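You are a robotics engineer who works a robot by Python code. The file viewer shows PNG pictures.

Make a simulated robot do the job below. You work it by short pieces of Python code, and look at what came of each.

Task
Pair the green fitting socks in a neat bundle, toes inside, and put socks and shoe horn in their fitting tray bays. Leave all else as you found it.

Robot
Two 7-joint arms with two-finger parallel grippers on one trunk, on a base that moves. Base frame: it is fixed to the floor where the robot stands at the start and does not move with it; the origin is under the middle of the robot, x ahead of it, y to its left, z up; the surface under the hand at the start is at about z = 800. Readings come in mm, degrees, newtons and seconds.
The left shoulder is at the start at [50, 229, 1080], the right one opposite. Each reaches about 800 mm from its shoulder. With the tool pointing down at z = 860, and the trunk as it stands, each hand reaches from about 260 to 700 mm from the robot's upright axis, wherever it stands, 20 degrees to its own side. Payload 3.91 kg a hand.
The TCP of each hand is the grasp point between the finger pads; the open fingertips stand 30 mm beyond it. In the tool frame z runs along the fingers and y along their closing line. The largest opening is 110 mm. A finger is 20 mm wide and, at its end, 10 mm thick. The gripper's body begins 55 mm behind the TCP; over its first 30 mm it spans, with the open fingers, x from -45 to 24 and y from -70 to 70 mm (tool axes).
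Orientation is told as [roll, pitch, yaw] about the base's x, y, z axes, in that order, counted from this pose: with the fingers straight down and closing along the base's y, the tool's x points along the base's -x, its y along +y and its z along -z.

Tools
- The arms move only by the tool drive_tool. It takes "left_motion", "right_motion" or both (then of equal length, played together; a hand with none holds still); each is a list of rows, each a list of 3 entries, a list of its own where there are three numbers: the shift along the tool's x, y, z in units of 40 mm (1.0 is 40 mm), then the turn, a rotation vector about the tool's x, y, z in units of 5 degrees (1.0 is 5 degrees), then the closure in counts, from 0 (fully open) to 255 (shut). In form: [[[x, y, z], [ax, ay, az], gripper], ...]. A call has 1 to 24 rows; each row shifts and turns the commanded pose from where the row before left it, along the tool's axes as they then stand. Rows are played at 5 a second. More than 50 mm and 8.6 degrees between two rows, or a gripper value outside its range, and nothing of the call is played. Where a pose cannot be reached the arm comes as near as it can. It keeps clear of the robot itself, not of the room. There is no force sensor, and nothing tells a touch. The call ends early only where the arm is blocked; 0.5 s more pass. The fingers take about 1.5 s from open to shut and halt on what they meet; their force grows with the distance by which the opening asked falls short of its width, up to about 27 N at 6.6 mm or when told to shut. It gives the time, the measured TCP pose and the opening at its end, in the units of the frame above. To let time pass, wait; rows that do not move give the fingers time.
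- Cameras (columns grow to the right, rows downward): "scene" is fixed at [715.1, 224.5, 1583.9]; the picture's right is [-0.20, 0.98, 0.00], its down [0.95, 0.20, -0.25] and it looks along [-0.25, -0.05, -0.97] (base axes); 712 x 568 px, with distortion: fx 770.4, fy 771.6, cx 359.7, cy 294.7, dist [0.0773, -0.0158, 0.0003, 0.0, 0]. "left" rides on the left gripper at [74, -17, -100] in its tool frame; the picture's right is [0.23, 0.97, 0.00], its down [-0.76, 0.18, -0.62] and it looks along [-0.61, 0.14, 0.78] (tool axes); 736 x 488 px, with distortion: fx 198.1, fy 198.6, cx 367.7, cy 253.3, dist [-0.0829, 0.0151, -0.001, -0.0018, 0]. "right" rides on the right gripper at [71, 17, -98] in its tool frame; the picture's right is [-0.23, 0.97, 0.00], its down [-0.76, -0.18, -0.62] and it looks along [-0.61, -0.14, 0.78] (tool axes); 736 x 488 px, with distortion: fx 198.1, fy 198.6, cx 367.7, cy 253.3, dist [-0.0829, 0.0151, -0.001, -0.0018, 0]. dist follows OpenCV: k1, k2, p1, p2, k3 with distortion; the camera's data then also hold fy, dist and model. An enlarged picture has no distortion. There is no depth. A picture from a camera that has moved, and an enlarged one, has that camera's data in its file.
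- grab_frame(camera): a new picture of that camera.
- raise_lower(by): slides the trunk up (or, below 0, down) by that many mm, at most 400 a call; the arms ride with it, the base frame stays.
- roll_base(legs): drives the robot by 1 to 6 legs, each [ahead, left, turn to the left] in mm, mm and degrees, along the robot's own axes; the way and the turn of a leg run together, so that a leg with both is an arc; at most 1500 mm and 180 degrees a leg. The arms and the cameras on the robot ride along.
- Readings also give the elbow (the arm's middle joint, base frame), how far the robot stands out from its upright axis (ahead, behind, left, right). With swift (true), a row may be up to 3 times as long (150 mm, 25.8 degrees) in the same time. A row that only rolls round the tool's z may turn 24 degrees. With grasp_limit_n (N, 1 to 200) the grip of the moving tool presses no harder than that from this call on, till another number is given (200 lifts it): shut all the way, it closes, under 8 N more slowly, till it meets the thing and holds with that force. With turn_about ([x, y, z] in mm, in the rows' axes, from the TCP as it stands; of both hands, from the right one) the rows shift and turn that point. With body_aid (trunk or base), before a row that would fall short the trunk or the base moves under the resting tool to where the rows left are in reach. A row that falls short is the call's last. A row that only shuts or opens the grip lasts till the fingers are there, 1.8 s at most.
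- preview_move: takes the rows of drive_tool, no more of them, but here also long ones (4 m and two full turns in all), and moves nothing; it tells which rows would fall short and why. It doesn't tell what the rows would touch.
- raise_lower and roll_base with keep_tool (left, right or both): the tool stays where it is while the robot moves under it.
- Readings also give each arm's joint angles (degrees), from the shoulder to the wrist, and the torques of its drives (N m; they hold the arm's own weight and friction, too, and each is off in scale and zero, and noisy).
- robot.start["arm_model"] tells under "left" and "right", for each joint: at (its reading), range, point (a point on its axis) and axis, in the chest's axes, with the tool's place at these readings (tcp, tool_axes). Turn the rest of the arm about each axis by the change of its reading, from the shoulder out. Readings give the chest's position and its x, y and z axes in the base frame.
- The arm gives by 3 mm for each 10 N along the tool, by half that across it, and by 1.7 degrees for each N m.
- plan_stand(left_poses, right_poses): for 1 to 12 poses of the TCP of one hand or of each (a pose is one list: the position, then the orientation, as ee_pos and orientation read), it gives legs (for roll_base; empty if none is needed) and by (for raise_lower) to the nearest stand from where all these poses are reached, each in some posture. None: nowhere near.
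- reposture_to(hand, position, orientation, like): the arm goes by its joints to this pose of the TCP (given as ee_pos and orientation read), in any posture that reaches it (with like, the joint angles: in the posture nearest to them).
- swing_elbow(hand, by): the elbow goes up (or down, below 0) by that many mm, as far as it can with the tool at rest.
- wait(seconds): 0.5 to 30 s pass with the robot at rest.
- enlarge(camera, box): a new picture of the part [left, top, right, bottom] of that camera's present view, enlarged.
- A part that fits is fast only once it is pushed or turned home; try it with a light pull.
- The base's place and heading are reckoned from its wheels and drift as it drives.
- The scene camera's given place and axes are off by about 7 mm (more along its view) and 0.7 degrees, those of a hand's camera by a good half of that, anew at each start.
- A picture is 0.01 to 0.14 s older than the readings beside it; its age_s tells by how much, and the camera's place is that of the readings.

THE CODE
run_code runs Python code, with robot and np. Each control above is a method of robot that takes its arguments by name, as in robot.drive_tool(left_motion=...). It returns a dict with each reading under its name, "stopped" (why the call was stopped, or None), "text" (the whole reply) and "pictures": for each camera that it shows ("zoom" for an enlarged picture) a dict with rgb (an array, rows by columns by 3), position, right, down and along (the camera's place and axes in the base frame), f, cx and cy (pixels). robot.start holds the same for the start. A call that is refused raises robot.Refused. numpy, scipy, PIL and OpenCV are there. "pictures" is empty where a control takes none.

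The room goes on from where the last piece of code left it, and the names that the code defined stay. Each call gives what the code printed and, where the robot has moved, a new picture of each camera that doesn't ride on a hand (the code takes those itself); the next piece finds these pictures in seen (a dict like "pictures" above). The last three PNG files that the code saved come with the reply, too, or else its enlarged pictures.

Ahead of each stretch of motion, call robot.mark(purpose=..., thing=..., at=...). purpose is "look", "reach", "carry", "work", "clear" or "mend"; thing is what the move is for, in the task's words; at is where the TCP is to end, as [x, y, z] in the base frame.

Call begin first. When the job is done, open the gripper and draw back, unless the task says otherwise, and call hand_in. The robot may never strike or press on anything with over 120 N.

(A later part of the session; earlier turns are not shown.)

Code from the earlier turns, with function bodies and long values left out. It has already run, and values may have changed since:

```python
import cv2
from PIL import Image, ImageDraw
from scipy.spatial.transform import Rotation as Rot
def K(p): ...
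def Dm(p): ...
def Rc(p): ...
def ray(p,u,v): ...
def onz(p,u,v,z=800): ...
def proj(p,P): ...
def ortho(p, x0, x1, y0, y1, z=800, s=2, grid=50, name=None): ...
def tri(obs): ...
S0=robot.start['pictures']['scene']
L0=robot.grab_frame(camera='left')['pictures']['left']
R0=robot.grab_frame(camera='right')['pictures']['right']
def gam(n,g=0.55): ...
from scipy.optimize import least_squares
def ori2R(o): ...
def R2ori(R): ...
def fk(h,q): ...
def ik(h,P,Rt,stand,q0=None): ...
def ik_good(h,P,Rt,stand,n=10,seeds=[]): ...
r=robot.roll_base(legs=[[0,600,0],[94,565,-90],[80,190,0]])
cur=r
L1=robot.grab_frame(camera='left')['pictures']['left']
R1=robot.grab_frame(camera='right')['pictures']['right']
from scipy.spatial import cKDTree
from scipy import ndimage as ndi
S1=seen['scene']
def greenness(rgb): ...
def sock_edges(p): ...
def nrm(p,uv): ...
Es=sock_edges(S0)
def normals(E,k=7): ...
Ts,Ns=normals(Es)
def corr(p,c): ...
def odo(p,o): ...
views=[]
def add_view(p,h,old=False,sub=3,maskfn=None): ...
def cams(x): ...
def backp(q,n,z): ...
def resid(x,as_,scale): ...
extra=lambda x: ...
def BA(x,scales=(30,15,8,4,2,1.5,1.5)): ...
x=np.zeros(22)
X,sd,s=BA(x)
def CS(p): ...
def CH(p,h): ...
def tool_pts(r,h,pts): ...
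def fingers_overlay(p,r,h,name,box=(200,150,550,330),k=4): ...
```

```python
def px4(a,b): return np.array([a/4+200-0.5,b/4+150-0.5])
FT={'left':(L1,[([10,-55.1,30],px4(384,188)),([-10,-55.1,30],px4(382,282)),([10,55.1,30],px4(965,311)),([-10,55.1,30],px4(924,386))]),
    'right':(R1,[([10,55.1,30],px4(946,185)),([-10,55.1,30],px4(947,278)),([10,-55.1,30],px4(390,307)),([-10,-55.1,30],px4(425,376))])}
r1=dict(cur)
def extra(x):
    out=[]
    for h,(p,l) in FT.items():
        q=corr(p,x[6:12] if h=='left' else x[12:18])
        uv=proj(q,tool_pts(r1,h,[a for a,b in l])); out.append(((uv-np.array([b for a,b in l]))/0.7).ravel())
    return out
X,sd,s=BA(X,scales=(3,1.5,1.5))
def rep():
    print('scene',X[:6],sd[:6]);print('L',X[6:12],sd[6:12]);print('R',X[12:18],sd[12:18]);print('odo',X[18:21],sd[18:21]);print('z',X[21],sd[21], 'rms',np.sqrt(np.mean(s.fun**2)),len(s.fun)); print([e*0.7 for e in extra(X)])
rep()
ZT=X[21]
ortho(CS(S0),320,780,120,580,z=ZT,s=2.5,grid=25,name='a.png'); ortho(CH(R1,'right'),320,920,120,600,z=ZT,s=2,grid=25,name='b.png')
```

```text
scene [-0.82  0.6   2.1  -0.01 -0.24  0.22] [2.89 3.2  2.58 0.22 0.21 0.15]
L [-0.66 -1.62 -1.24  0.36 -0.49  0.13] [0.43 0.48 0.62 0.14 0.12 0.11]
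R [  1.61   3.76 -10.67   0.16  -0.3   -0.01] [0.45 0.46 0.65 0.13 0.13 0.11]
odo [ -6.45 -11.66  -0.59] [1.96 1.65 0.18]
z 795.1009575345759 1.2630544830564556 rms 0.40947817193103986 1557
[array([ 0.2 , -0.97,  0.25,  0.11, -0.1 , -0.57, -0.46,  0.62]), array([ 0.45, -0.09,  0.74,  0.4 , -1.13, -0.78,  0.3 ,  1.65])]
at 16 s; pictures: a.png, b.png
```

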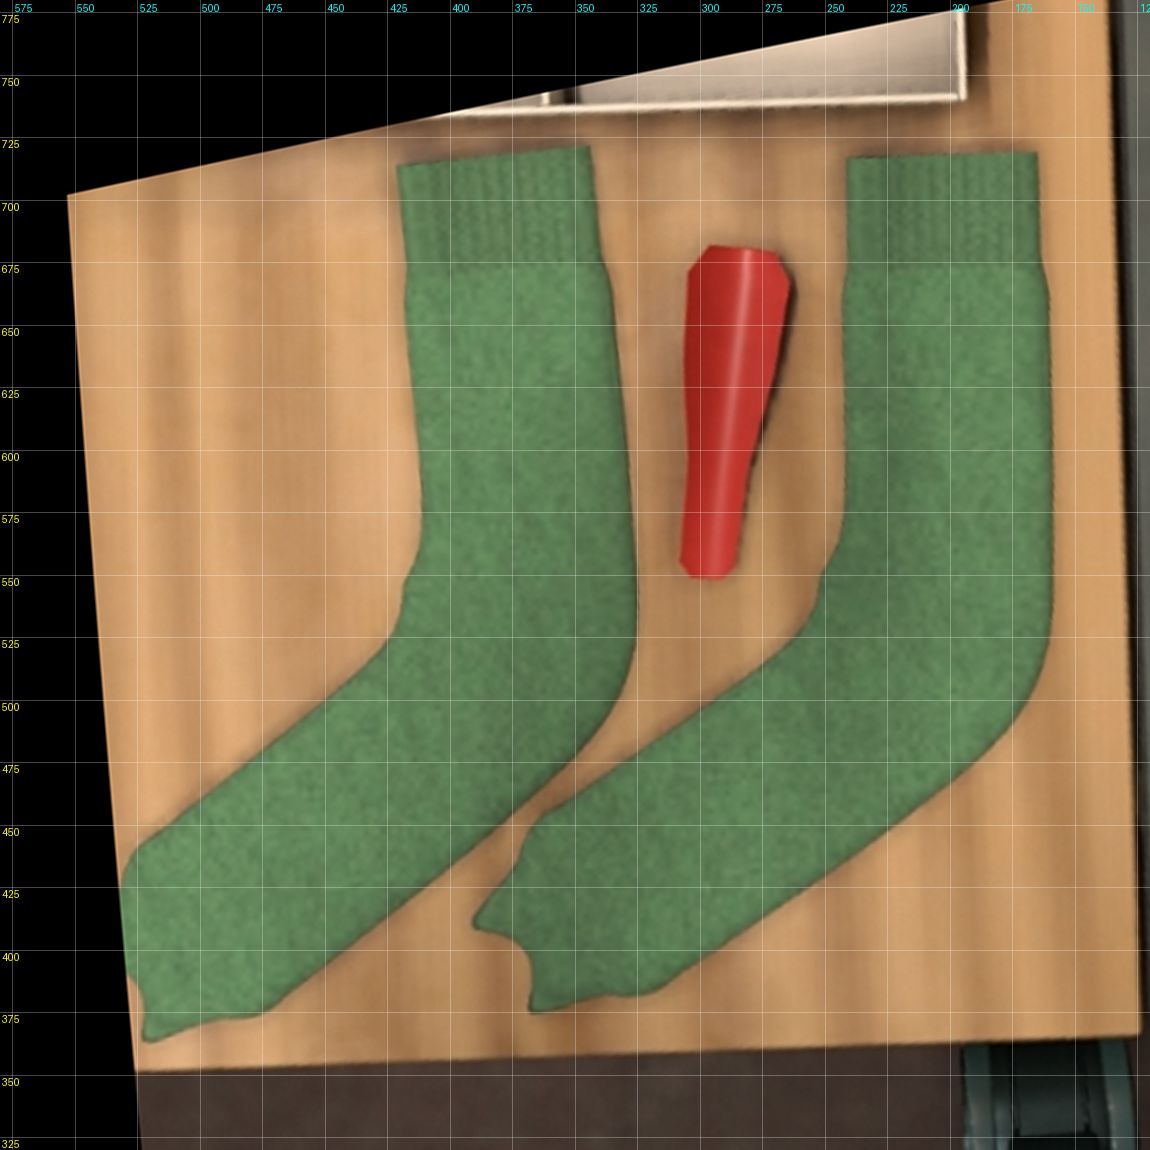

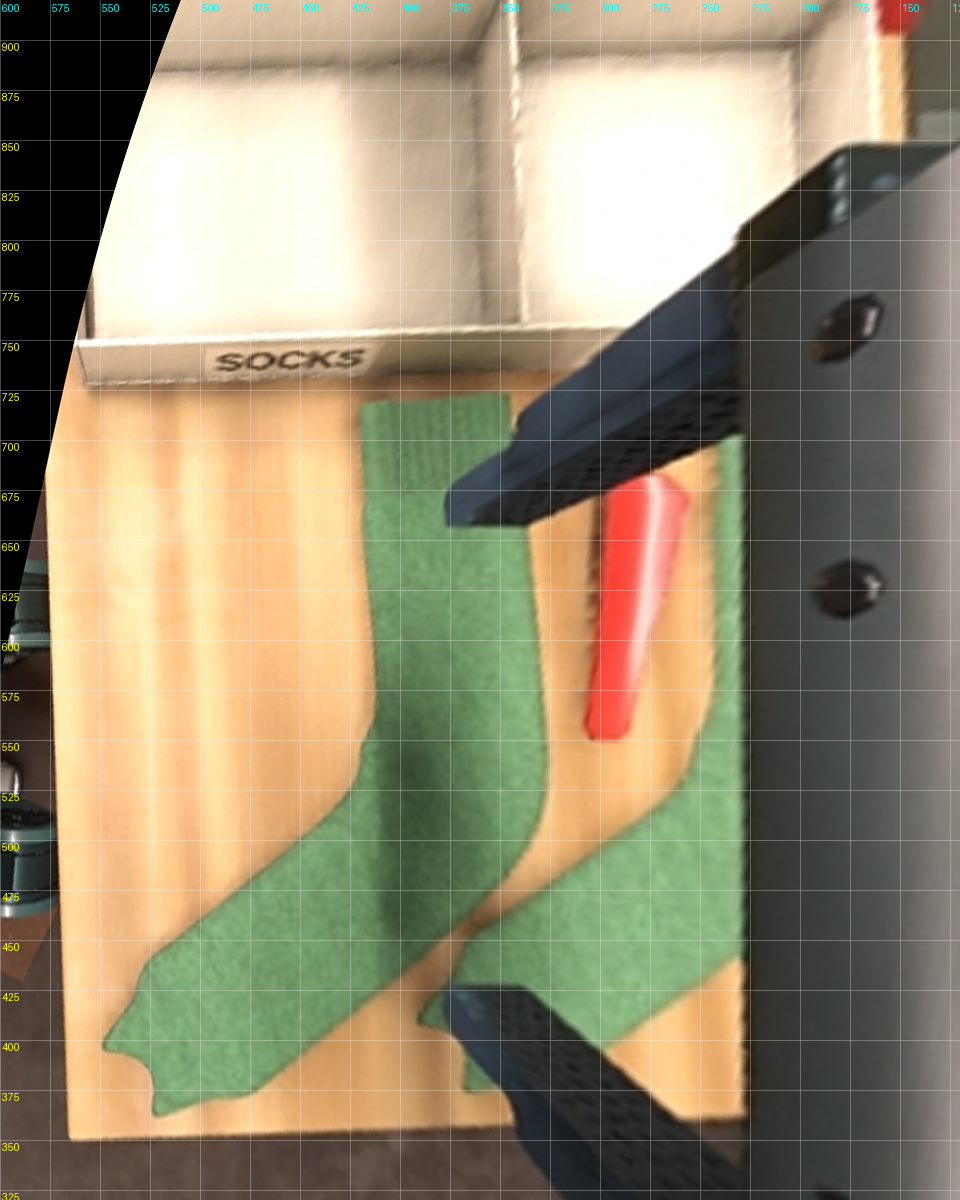

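```python
def to_tool_plane(p,r,h,uv,xp=10):
    q=CH(p,h); R=ori2R(r[h+'_orientation']); o=R.T@(q['position']-np.array(r[h+'_ee_pos'])); d=R.T@ray(q,*uv); return o+d*(xp-o[0])/d[0]
for a in [(384,188),(333,182),(285,247),(232,250),(75,418)]: print(a,to_tool_plane(L1,r1,'left',px4(*a)))
for nm,o in [('rim near corner',[(CH(L1,'left'),481/2-.25,87/2-.25),(CH(R1,'right'),1044/2-.25,3/2-.25)]),('div far',[(CH(L1,'left'),711/2-.25,455/2-.25),(CH(R1,'right'),1212/2-.25,364/2-.25)]),('div near',[(CS(S0),503,562.5),(CH(R1,'right'),997/2,411/2)])]: print(nm,tri(o))
cmd={h:(np.array(cur[h+'_ee_pos'],float),ori2R(cur[h+'_orientation'])) for h in ('left','right')}
grip={'left':0,'right':0}
from scipy.interpolate import PchipInterpolator, CubicSpline
def W2C(w): return float(np.clip(255*(1-w/110.3),0,255))
def rows_from(h,poses,start=None):
    p,R=cmd[h] if start is None else start; rows=[]
    for P,Rn,g in poses:
        rows.append([list(map(float,R.T@(np.array(P)-p)/40)),list(map(float,np.degrees(Rot.from_matrix(R.T@Rn).as_rotvec())/5)),int(round(g))]); p,R=np.array(P,float),Rn
    return rows
def path(h,wps,n,ease=True,ts=None):
    # wps: list of (pos, R or None, grip counts or None); smooth curve through them from the commanded pose
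    P=[cmd[h][0]]; Rs=[cmd[h][1]]; G=[grip[h]]
    for p,R,g in wps:
        P.append(np.array(p,float)); Rs.append(Rs[-1] if R is None else (ori2R(R) if np.ndim(R)==1 else R)); G.append(G[-1] if g is None else g)
    if ts is None:
        d=[max(np.linalg.norm(P[i+1]-P[i]),5.5*np.degrees(Rot.from_matrix(Rs[i].T@Rs[i+1]).magnitude()),1) for i in range(len(P)-1)]
        t=np.r_[0,np.cumsum(d)]; t/=t[-1]
    else: t=np.r_[0,ts]
    u=np.arange(1,n+1)/n
    if ease:
        v=np.minimum(1,np.minimum(np.arange(1,n+1),np.arange(n,0,-1))/2.5); u=np.cumsum(v)/v.sum()
    u[-1]=1
    from scipy.spatial.transform import Slerp
    pp=PchipInterpolator(t,np.array(P))(u); rr=Slerp(t,Rot.from_matrix(np.array(Rs)))(np.clip(u,0,t[-1])).as_matrix(); gg=np.interp(u,t,G)
    return list(zip(pp,rr,gg))
def show(r,hs=('left','right')):
    for h in hs:
        print(h,'pos',np.array(r[h+'_ee_pos']),'ori',np.array(r[h+'_orientation']),'w',r[h+'_grip_width'],'meas-cmd',np.array(r[h+'_ee_pos'])-cmd[h][0]); print('    q',r[h+'_joint angles'],'tau',r[h+'_joint torques'])
    print('t',r['clock'],'stopped',r['stopped'],'chest',r['chest position'])
def go(left=None,right=None,preview=False,**kw):
    global cur
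    a={}
    if left: a['left_motion']=rows_from('left',left)
    if right: a['right_motion']=rows_from('right',right)
    for k,v in a.items():
        m=max(np.linalg.norm(r_[0])*40 for r_ in v); mr=max(np.linalg.norm(r_[1])*5 for r_ in v)
        if preview: print(k,len(v),'rows, max step',round(m,1),round(mr,1))
    if preview:
        print(robot.preview_move(**a)['text']); return
    r=robot.drive_tool(**a,**kw); cur=r
    for h,ps in (('left',left),('right',right)):
        if ps: cmd[h]=(np.array(ps[-1][0],float),ps[-1][1]); grip[h]=ps[-1][2]
    if r['stopped']:
        print('STOPPED',r['text'])
        for h in ('left','right'): cmd[h]=(np.array(r[h+'_ee_pos'],float),ori2R(r[h+'_orientation']))
    extra_lines=[l for l in r['text'].split('\n') if l.split(':')[0] not in r]
    if extra_lines: print(extra_lines)
    show(r,[h for h,ps in (('left',left),('right',right)) if ps]); return r
pl=path('left',[([688,210,880],[0,0,-90],W2C(50))],12); pr=path('right',[([421,343,880],[0,0,-144.4],W2C(50))],12)
go(pl,pr,preview=True)
st=(521.9,853.7,-90.2,1079.7)
qg=ik_good('left',[688,212,930],ori2R([0,0,-90]),st,n=0,seeds=[np.array([83,13,-90,30,86,-84,39.])])[0]; print(qg)
Rb=Rot.from_euler('z',st[2],degrees=True).as_matrix()
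for t in np.linspace(0,1,9):
    p,R,_=fk('left',np.array(cur['left_joint angles'])*(1-t)+qg[1]*t); print(Rb@p+[st[0],st[1],st[3]],R2ori(Rb@R))
```

```text
(384, 188) [ 10.   -54.81  28.46]
(333, 182) [ 10.   -63.03  26.9 ]
(285, 247) [ 10.   -62.31   3.35]
(232, 250) [ 10.   -68.55  -0.15]
(75, 418) [ 10.   -69.28 -38.35]
rim near corner (array([730.21, 557.18, 827.46]), [0.3660765098805224, 0.36607650988037893])
div far (array([891.5 , 362.95, 827.01]), [0.5775974717173409, 0.577597471717328])
div near (array([739.06, 356.08, 824.31]), [1.596640667429246, 1.5966406674291387])
left_motion 12 rows, max step 33.5 0.0
right_motion 12 rows, max step 18.9 5.2
left hand would fall short: row 8, 9, 10, 11, 12 (row 8: joint 1, 2 at its end (1 is at the shoulder); short by 13.0 mm and 0.0 degrees; another posture of the arm reaches the last pose; with body_aid the robot looks for a place from which the rows are in reach)
(np.float64(0.22668583480570983), array([ 93.86,  10.67, -89.84,  33.56,  91.36, -93.64,  23.15]), np.float64(0.006427435071464295), np.float64(21.362225339445416), array([357.66, 266.64,  20.76]))
[ 889.53  461.57 1011.17] [  0.03   0.05 -90.2 ]
[975.32 460.34 994.55] [-10.    -2.42 -73.76]
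[1019.32  457.83  940.22] [-20.42   1.22 -63.25]
[1010.58  435.39  871.29] [-28.45   7.87 -60.24]
[955.8  392.77 816.04] [-33.07  13.79 -63.87]
[875.37 342.05 792.03] [-33.23  16.48 -71.42]
[793.99 293.94 802.83] [-27.65  15.09 -79.48]
[729.96 250.59 847.39] [-16.12   9.65 -85.77]
[688. 212. 930.] [ -0.  -0. -90.]
at 16 s; pictures: scene
```

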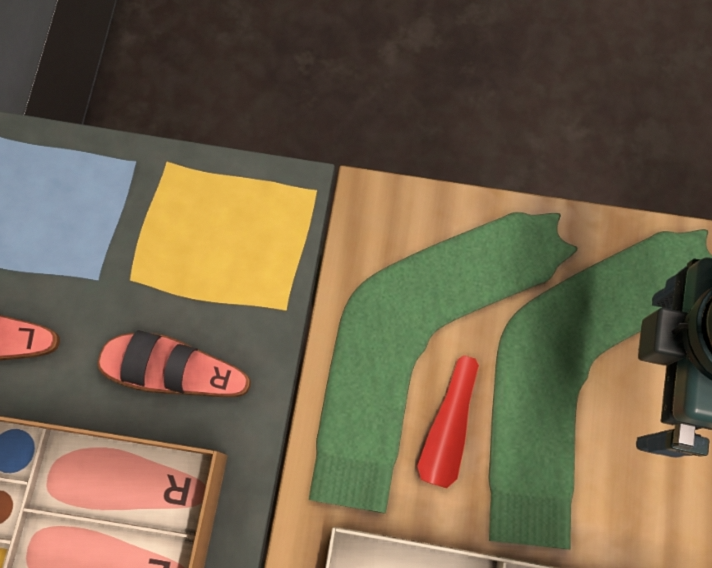

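```python
robot.mark(purpose='reach',thing='toe of the far green sock',at=[421,343,875])
pr=path('right',[([421,343,875],[0,0,-144.4],W2C(50))],10)
go(None,pr)
R2=robot.grab_frame(camera='right')['pictures']['right']
robot.mark(purpose='reach',thing='cuff of the far green sock',at=[688,212,960])
try:
    cur=robot.reposture_to(hand='left',position=[688,212,960],orientation=[0,0,-90],like=[90,11,-90,33,90,-90,24])
    cmd['left']=(np.array([688,212,960.]),ori2R([0,0,-90])); print(cur['text'])
except robot.Refused as e: print('refused',e)
L2=robot.grab_frame(camera='left')['pictures']['left']
def big(p,name,k=2): Image.fromarray(p['rgb']).resize((int(p['rgb'].shape[1]*k),int(p['rgb'].shape[0]*k)),Image.LANCZOS).save(name)
big(L2,'a.png'); big(R2,'b.png')
```

```text
right pos [421.6 343.2 874.3] ori [  -0.2   -0.2 -144.4] w 49.8 meas-cmd [ 0.6  0.2 -0.7]
    q [84.3, 25.1, -83.8, 84.1, -95.7, 93.3, -67.3] tau [13.14, 1.6, 5.51, 1.32, -0.09, 0.13, 0.13]
t 18.5 stopped None chest [521.0, 855.3, 1077.9]
clock: 23.0
left_ee_pos: [689.2, 212.2, 960.2]
left_orientation: [-0.2, 0.0, -89.8]
left_grip_width: 110.3
left_joint angles: [96.2, 9.5, -87.7, 30.8, 90.4, -96.8, 21.8]
left_joint torques: [18.74, 0.14, 3.04, 0.33, -0.1, -0.08, -0.03]
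left_elbow: [781.6, 494.9, 1113.7]
right_ee_pos: [422.1, 343.5, 874.7]
right_orientation: [-0.2, -0.2, -144.3]
right_grip_width: 49.8
right_joint angles: [83.9, 25.1, -83.8, 84.1, -96.0, 93.2, -67.3]
right_joint torques: [13.76, 1.88, 5.65, 1.37, -0.13, 0.03, 0.08]
right_elbow: [176.8, 519.3, 1050.9]
trunk travel left (down, up): [-300.0, 203.0]
robot x, y, heading: [522.5, 854.8, -90.3]
stands out: [687.0, 295.0, 319.0, 407.0]
chest position: [521.7, 855.1, 1080.2]
chest axes: [[-0.0034, -1.0, 0.0], [1.0, -0.0034, 0.0], [0.0, 0.0, 1.0]]
at 23 s; pictures: scene, a.png, b.png
```

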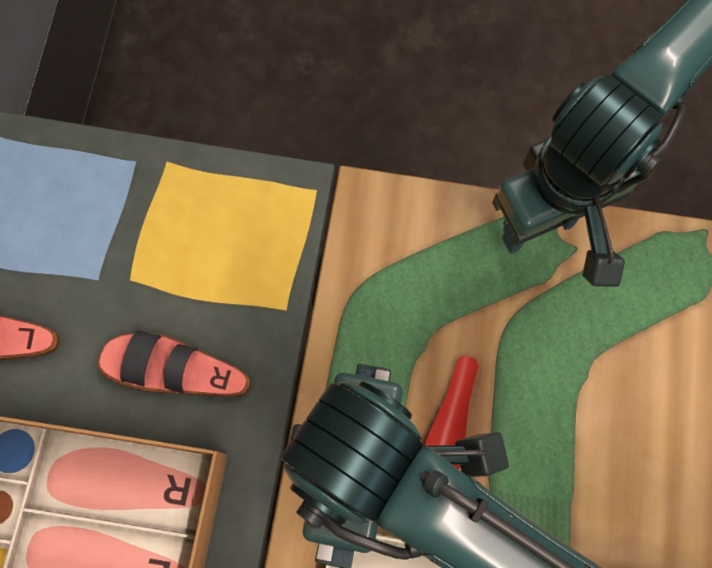

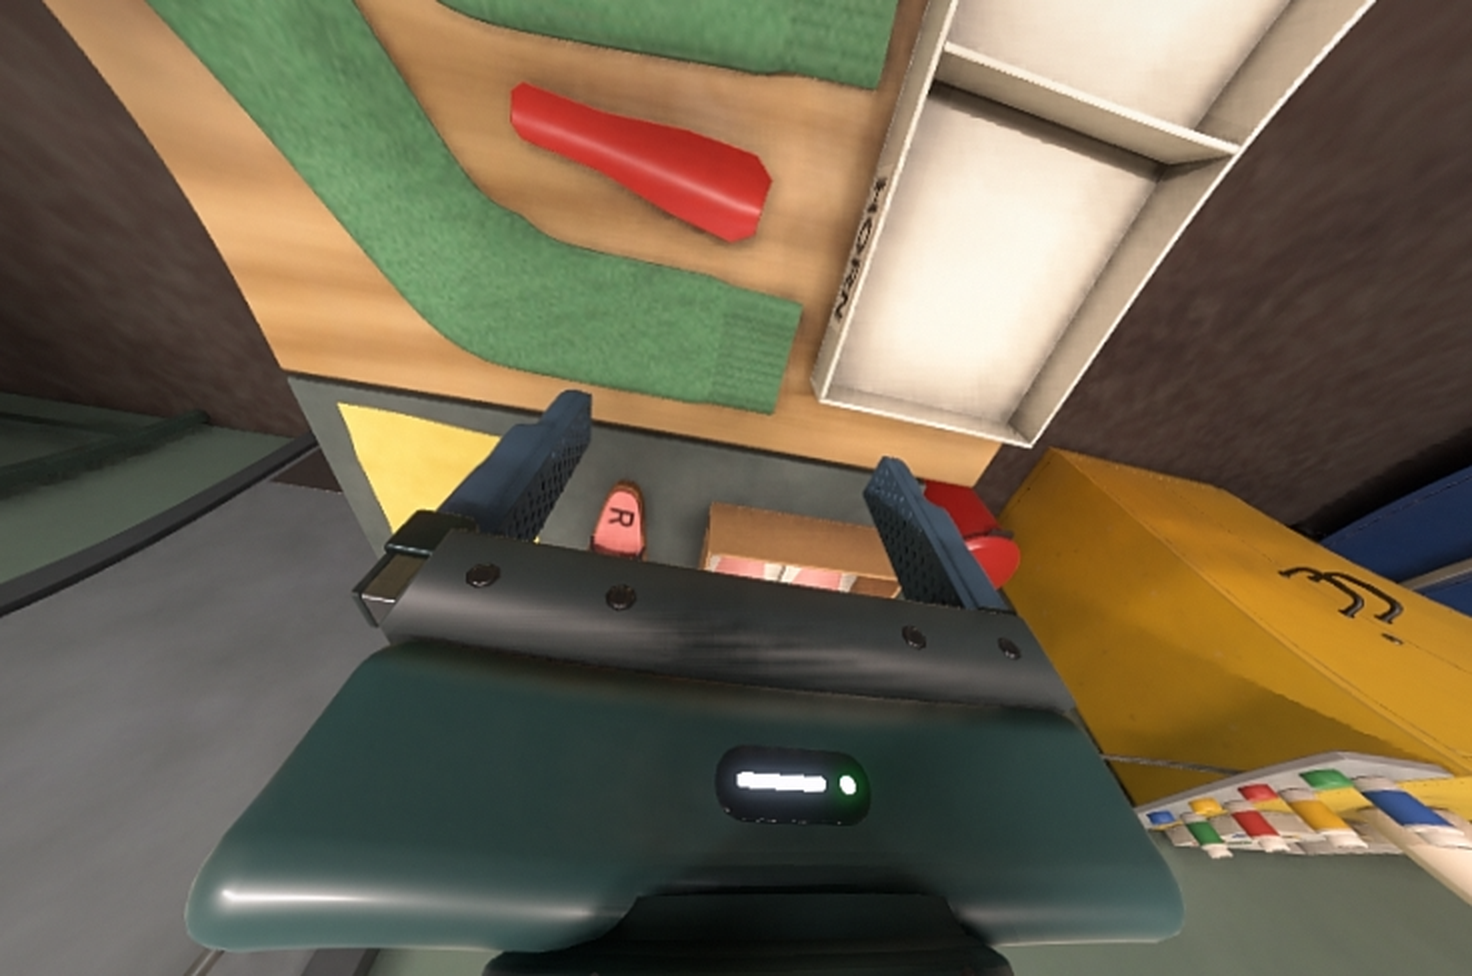

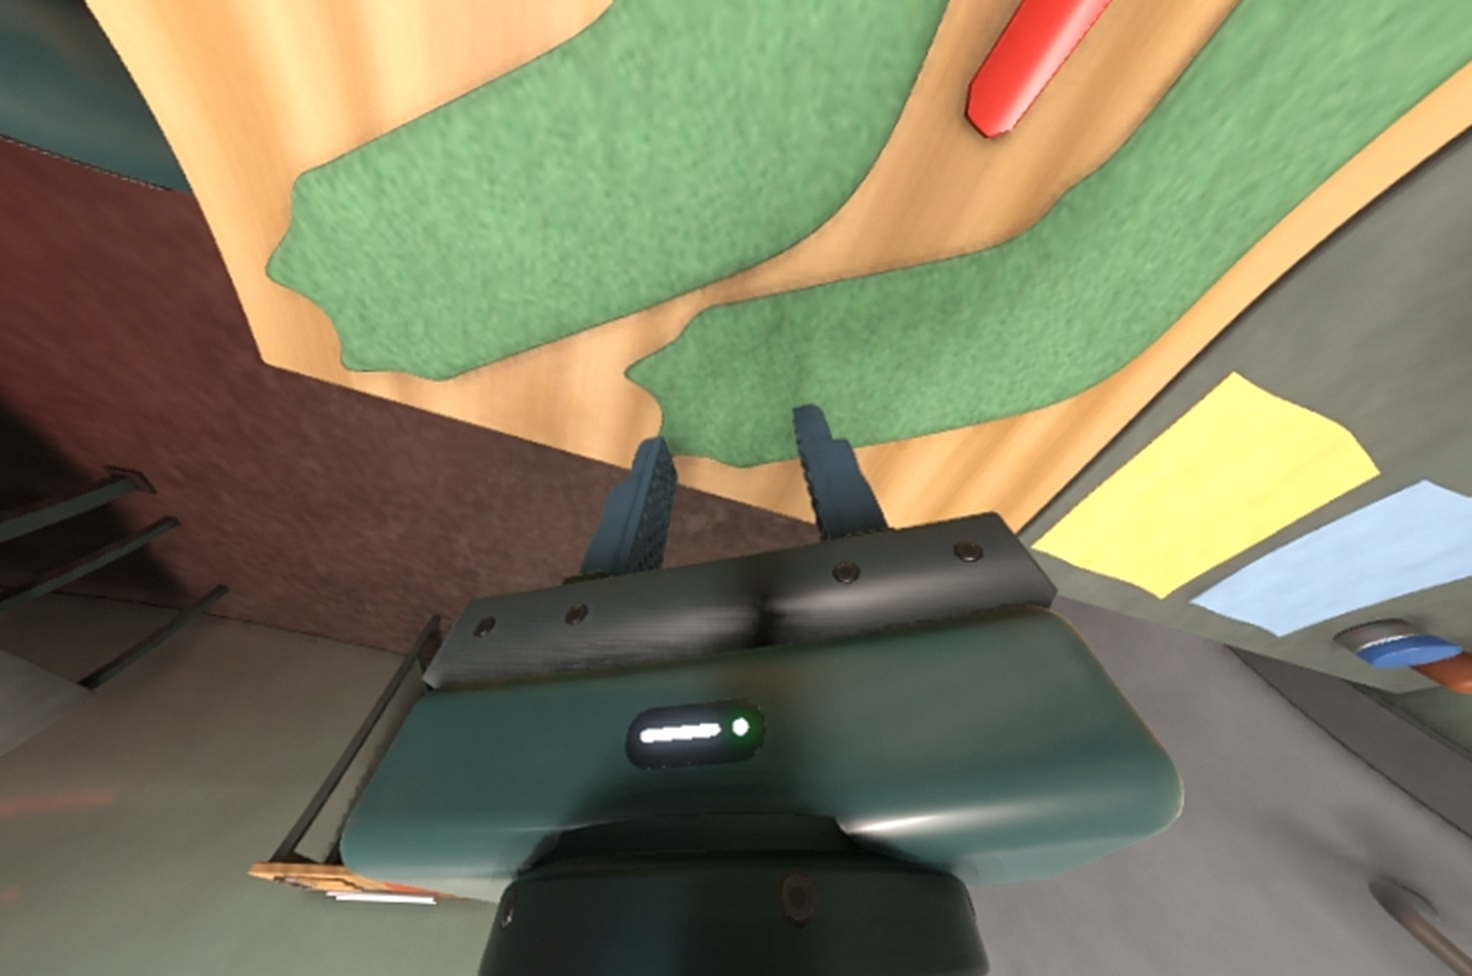

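```python
def resid(x,as_,scale):
    S,qs=cams(x); rs=[]
    for v,q,a in zip(views,qs,as_):
        P=backp(q,v['n'],x[21]); uv=proj(S,P); e=((uv-Es[a])*Ns[a]).sum(1)
        dist=np.linalg.norm(P-q['position'],axis=1); sig=np.sqrt(0.3**2+(0.35*dist/200*dist/(q['position'][2]-x[21]))**2)
        e=e/sig; e=np.sign(e)*scale*np.sqrt(np.log1p((e/scale)**2)); rs.append(e*0.5)
    pr=[x[0:6]/[5,5,12,.5,.5,.5],x[6:12]/[3,3,7,.3,.3,.3],x[12:18]/[3,3,7,.3,.3,.3],x[18:21]/[20,20,1.5],[(x[21]-795)/15],x[22:]/np.tile([.6,.6,.6,.1,.1,.1],len(views))]
    return np.concatenate(rs+pr+extra(x))
add_view(L2,'left',sub=4); add_view(R2,'right',sub=5)
X,sd,s=BA(X,scales=(6,3,1.5,1.5)); rep(); ZT=X[21]; print(X[22:].reshape(-1,6))
robot.mark(purpose='reach',thing='cuff and toe of the far green sock',at=[686,210,845])
pl=path('left',[([686.5,210,845],[0,0,-88.5],W2C(50))],8); pr=path('right',[([421,343,845],None,None)],8)
go(pl,pr)
L3=robot.grab_frame(camera='left')['pictures']['left']; R3=robot.grab_frame(camera='right')['pictures']['right']
add_view(L3,'left',sub=5); add_view(R3,'right',sub=5)
X,sd,s=BA(X,scales=(4,1.5,1.5)); rep(); ZT=X[21]; print(X[22:].reshape(-1,6))
ortho(CH(L3,'left'),600,800,130,330,z=ZT,s=4,grid=20,name='a.png'); ortho(CH(R3,'right'),340,540,250,450,z=ZT,s=4,grid=20,name='b.png')
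```

```text
scene [ 3.22  2.3   1.37 -0.3   0.03  0.2 ] [2.45 2.8  1.73 0.18 0.17 0.14]
L [-0.5  -1.98 -1.67  0.47 -0.33  0.12] [0.41 0.41 0.6  0.12 0.11 0.1 ]
R [  0.94   3.98 -12.67   0.15  -0.57  -0.07] [0.37 0.41 0.61 0.11 0.09 0.1 ]
odo [-2.39 -8.47 -0.35] [1.23 1.02 0.14]
z 798.9509603491186 0.8514926487921806 rms 0.3728916274423353 2285
[array([ 0.74, -0.63,  0.82,  0.33,  0.12, -0.46, -0.21,  0.66]), array([-0.69,  0.42, -0.38,  0.53, -0.51, -0.66,  0.74,  1.56])]
[[ 0.15  0.9  -0.9   0.17 -0.03 -0.01]
 [-0.26  0.02 -0.13 -0.03  0.05  0.02]
 [ 0.09 -0.22 -0.34 -0.15 -0.06  0.06]
 [ 0.4  -0.63 -0.02 -0.02  0.03  0.05]
 [-1.74 -0.55  0.82  0.03  0.16 -0.01]
 [ 0.72 -0.84 -0.49 -0.07 -0.21 -0.09]]
left pos [685.4 211.  845.4] ori [ -0.1   0.2 -88.8] w 49.9 meas-cmd [-1.1  1.   0.4]
    q [84.9, 9.1, -87.2, 30.5, 85.8, -86.9, 22.9] tau [18.37, 0.09, 3.09, 0.49, -0.12, 0.01, -0.05]
right pos [421.1 344.7 846.3] ori [  -0.2   -0.2 -144.3] w 49.8 meas-cmd [0.1 1.7 1.3]
    q [81.2, 25.1, -85.3, 83.7, -98.2, 90.2, -67.7] tau [13.16, 2.08, 5.6, 1.67, -0.18, 0.04, 0.11]
t 24.9 stopped None chest [521.7, 855.1, 1080.2]
scene [ 4.94  3.21  1.42 -0.39  0.14  0.24] [2.25 2.65 1.5  0.17 0.16 0.13]
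L [-0.94 -2.05 -2.1   0.53 -0.45  0.16] [0.38 0.39 0.58 0.1  0.1  0.09]
R [  0.83   3.78 -12.58   0.18  -0.62  -0.09] [0.33 0.38 0.58 0.1  0.08 0.09]
odo [-1.58 -8.18 -0.37] [1.07 0.91 0.13]
z 799.8352151426882 0.727157387831497 rms 0.35717000057931486 2937
[array([ 1.17, -0.67,  1.17,  0.23,  0.07, -0.44, -0.28,  0.6 ]), array([-0.69,  0.56, -0.4 ,  0.67, -0.61, -0.5 ,  0.65,  1.72])]
[[-0.    0.82 -0.91  0.15  0.01 -0.01]
 [-0.11  0.07 -0.19 -0.03  0.03  0.03]
 [ 0.03 -0.29 -0.49 -0.17 -0.02  0.07]
 [ 0.47 -0.38 -0.27  0.    0.03  0.07]
 [-1.4  -0.52  0.55  0.01  0.17 -0.04]
 [ 0.77 -0.66 -1.22 -0.09 -0.2  -0.08]
 [-0.81  0.29  0.15  0.07 -0.06  0.05]
 [-0.08 -1.03  1.01 -0.04 -0.01 -0.04]]
at 25 s; pictures: scene, a.png, b.png
```

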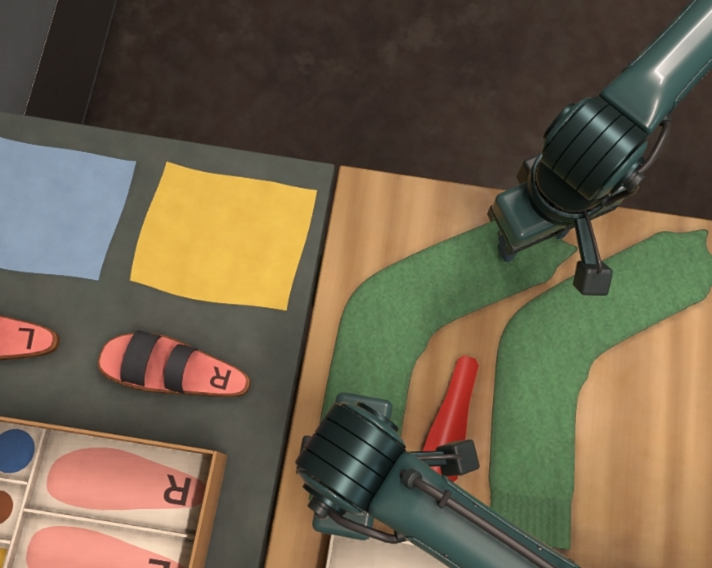

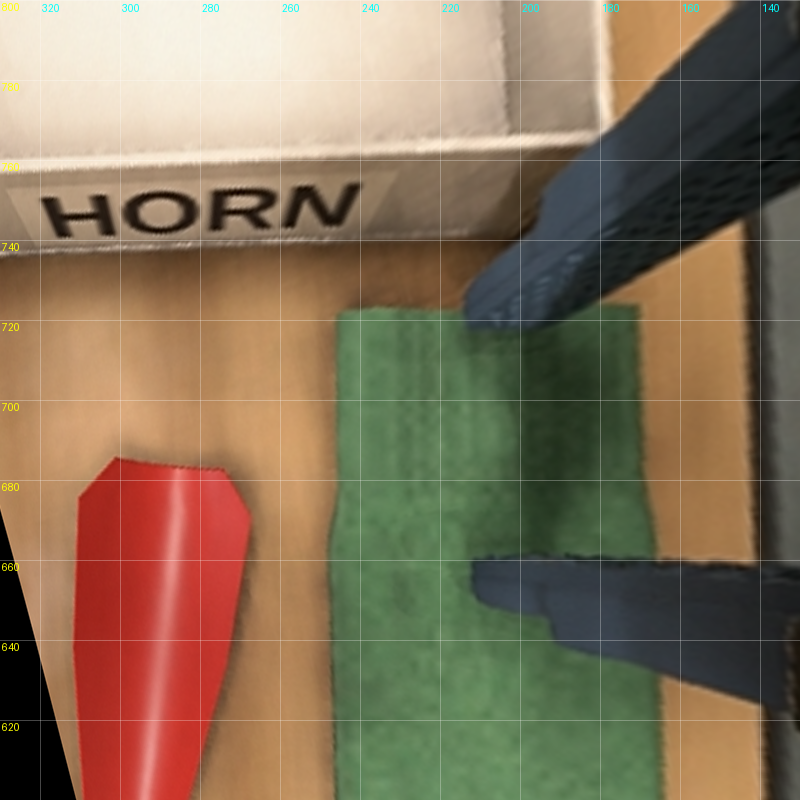

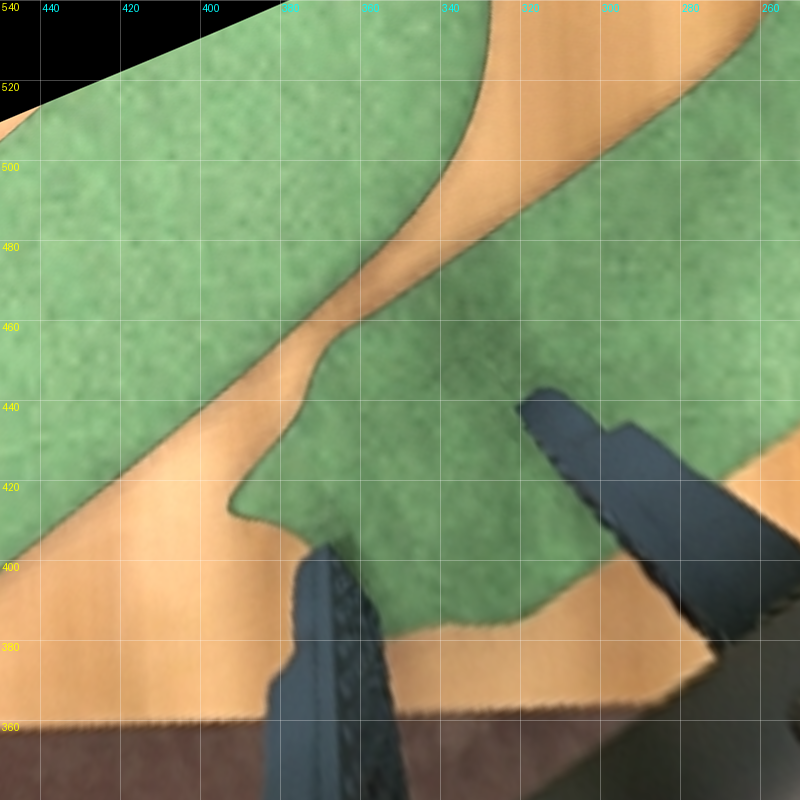

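```python
Sc=CS(S0)
LM={k:onz(Sc,*uv,800) for k,uv in dict(Bc1=(309.5,499),Bc2=(385.5,512),Ac1=(489,540.5),Ac2=(570.5,548.5),Bt1=(559.5,213.5),Bt2=(577.5,248),At1=(707,230)).items()}
print(LM)
before=dict(cur); show(cur)
robot.mark(purpose='reach',thing='cuff and toe of the far green sock',at=[688,209,828])
pl=path('left',[([688.5,208.5,828],None,None)],4); pr=path('right',[([422,343,827.5],None,None)],4)
go(pl,pr)
L4=robot.grab_frame(camera='left')['pictures']['left']; R4=robot.grab_frame(camera='right')['pictures']['right']
def zoomh(h,name,box=(270,150,470,290)):
    z=robot.enlarge(camera=h,box=list(box))['pictures']['zoom']; Image.fromarray(z['rgb']).save(name); return z
zoomh('left','a.png'); zoomh('right','b.png')
```

```text
{'Bc1': array([721.88, 171.09, 800.  ]), 'Bc2': array([718.84, 246.05, 800.  ]), 'Ac1': array([723.96, 348.13, 800.  ]), 'Ac2': array([714.77, 424.81, 800.  ]), 'Bt1': array([378.87, 369.66, 800.  ]), 'Bt2': array([413.7 , 393.57, 800.  ]), 'At1': array([367.17, 523.12, 800.  ])}
left pos [685.4 211.  845.4] ori [ -0.1   0.2 -88.8] w 49.9 meas-cmd [-1.1  1.   0.4]
    q [84.9, 9.1, -87.2, 30.5, 85.8, -86.9, 22.9] tau [18.37, 0.09, 3.09, 0.49, -0.12, 0.01, -0.05]
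right pos [421.1 344.7 846.3] ori [  -0.2   -0.2 -144.3] w 49.8 meas-cmd [0.1 1.7 1.3]
    q [81.2, 25.1, -85.3, 83.7, -98.2, 90.2, -67.7] tau [13.16, 2.08, 5.6, 1.67, -0.18, 0.04, 0.11]
t 24.9 stopped None chest [521.7, 855.1, 1080.2]
left pos [687.1 207.9 832.3] ori [ -0.1  -0.1 -88.7] w 49.9 meas-cmd [-1.4 -0.6  4.3]
    q [83.7, 7.3, -87.0, 26.5, 85.2, -85.5, 20.7] tau [13.72, 0.33, 1.91, 0.23, -0.28, 0.51, -0.07]
right pos [422.  343.3 831.9] ori [   0.3   -0.3 -144.3] w 49.8 meas-cmd [0.  0.3 4.4]
    q [79.9, 24.8, -85.9, 83.0, -99.4, 88.6, -67.9] tau [9.61, 1.76, 3.04, 1.29, -0.13, -0.22, 0.06]
t 25.9 stopped None chest [521.0, 857.2, 1080.1]
at 26 s; pictures: scene, a.png, b.png
```

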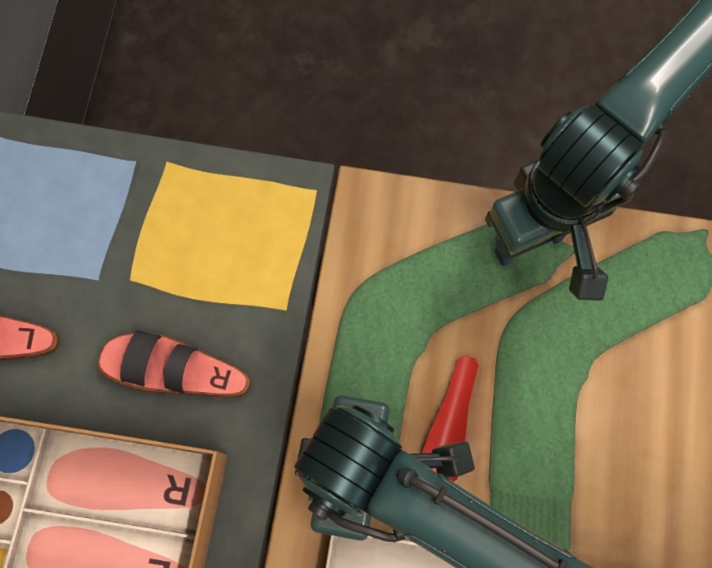

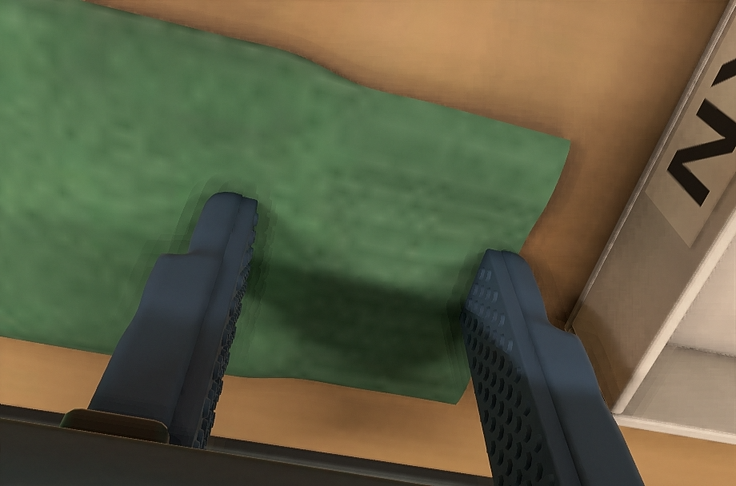

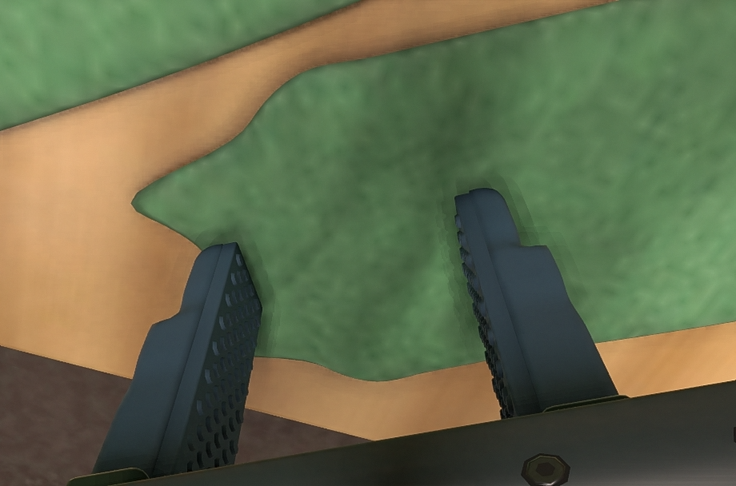

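```python
fB=np.array([-0.583,0.813,0]); lB=np.array([1,0.026,0])
gL0=cmd['left'][0].copy(); gR0=cmd['right'][0].copy()
robot.mark(purpose='reach',thing='cuff and toe of the far green sock',at=list(gL0-23*lB))
pl=path('left',[(gL0-23*lB+[0,0,0.5],None,255)],6,ease=False); pr=path('right',[(gR0-23*fB+[0,0,0.5],None,255)],6,ease=False)
pl+=[pl[-1]]; pr+=[pr[-1]]
go(pl,pr)
zoomh('left','a.png'); zoomh('right','b.png')
```

```text
left pos [665.6 206.5 833. ] ori [  0.4  -0.3 -88.6] w 3.8 meas-cmd [ 0.1 -1.4  4.5]
    q [83.7, 4.0, -86.6, 24.1, 84.4, -85.2, 21.8] tau [14.29, -0.74, 1.98, 1.41, 0.3, 0.24, 0.02]
right pos [434.1 327.3 833. ] ori [   0.1    0.1 -144.1] w 3.6 meas-cmd [-1.31  3.    5.  ]
    q [80.3, 20.8, -85.7, 76.3, -98.9, 88.5, -70.8] tau [10.13, 1.31, 2.87, 1.52, -0.19, -0.42, 0.12]
t 27.8 stopped None chest [521.1, 857.3, 1079.8]
at 28 s; pictures: scene, a.png, b.png
```

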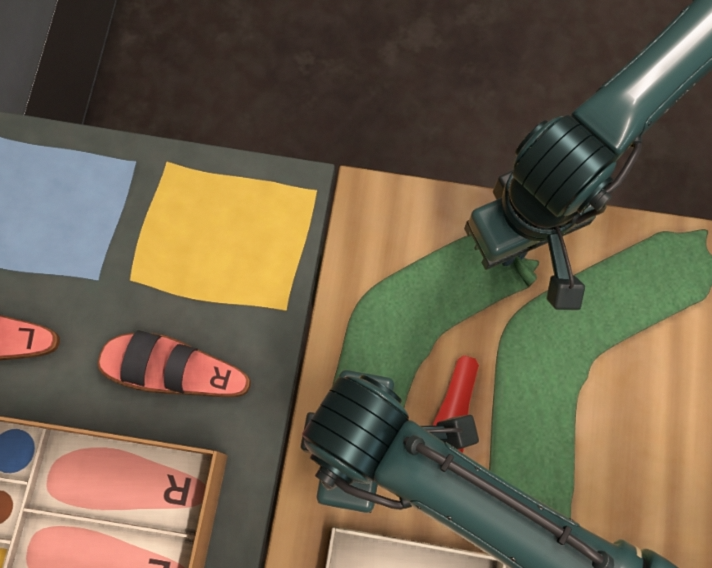

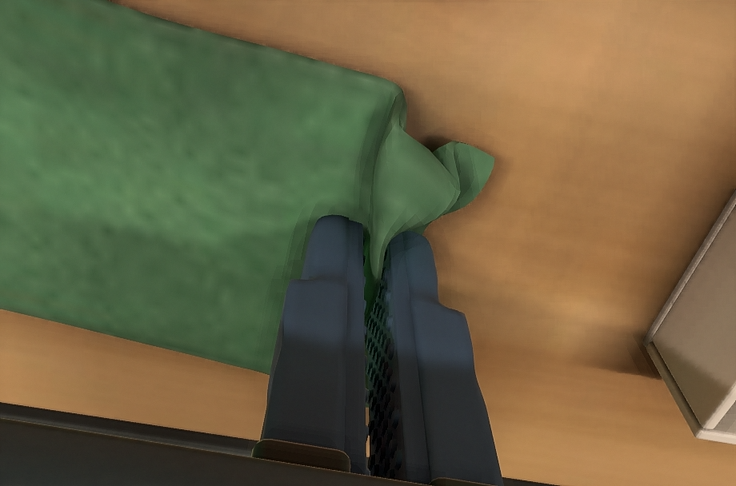

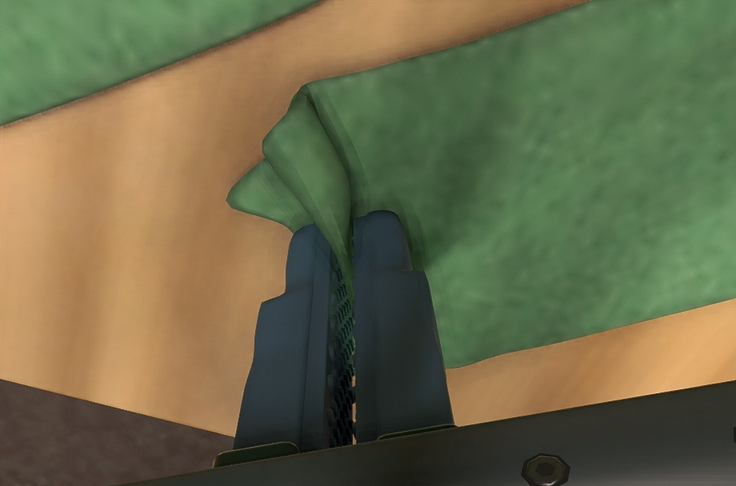

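```python
Bc=(LM['Bc1']+LM['Bc2'])/2; Ac=(LM['Ac1']+LM['Ac2'])/2; Rz4=Rot.from_euler('z',4.05,degrees=True).as_matrix()
def B2A(P): return Rz4@(np.array(P)-Bc)+Ac
sL=cmd['left'][0].copy(); sR=cmd['right'][0].copy(); sL[2]=sR[2]=833
tL=B2A(sL); tR=B2A(sR); nT=np.array([0.387,0.922,0]); print(tL,tR)
RLt=Rz4@cmd['left'][1]; RRt=Rz4@cmd['right'][1]
ch=(sR-sL)/np.linalg.norm(sR-sL)
hL=tL-88*nT+[0,0,132]+2*ch; hR=tR-88*nT+[0,0,132]-2*ch
robot.mark(purpose='carry',thing='far green sock onto the near one',at=list(hL))
ts=[0.4,0.66,1]
pl=path('left',[(sL+[-1,4,70]+ch,None,None),(0.75*sL+0.25*hL+[0,0,90],None,None),(hL,RLt,None)],14,ts=ts)
pr=path('right',[(sR+[-1,4,70]-ch,None,None),(0.75*sR+0.25*hR+[0,0,90],None,None),(hR,RRt,None)],14,ts=ts)
go(pl,pr,preview=True)
go(pl,pr)
L5=robot.grab_frame(camera='left')['pictures']['left']; R5=robot.grab_frame(camera='right')['pictures']['right']
big(L5,'a.png'); big(R5,'b.png')
```

```text
[664.69 381.93 833.  ] [426.95 481.79 833.  ]
left_motion 14 rows, max step 20.2 1.0
right_motion 14 rows, max step 20.1 1.0
every row is in reach
left pos [629.  301.7 967. ] ori [  0.1   0.  -84.4] w 3.8 meas-cmd [0.15 0.   2.  ]
    q [96.6, 21.4, -86.5, 70.6, 93.8, -97.6, 55.3] tau [16.08, 0.18, 5.3, -0.24, 0.02, 0.04, -0.03]
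right pos [392.5 400.2 964.1] ori [  -0.3    0.1 -140.5] w 3.3 meas-cmd [-2.18  0.45 -0.9 ]
    q [93.9, 34.4, -81.6, 99.5, -84.8, 100.1, -63.9] tau [11.56, 1.33, 5.34, 0.12, -0.24, -0.01, 0.08]
t 31.1 stopped None chest [520.7, 855.3, 1080.6]
at 31 s; pictures: scene, a.png, b.png
```

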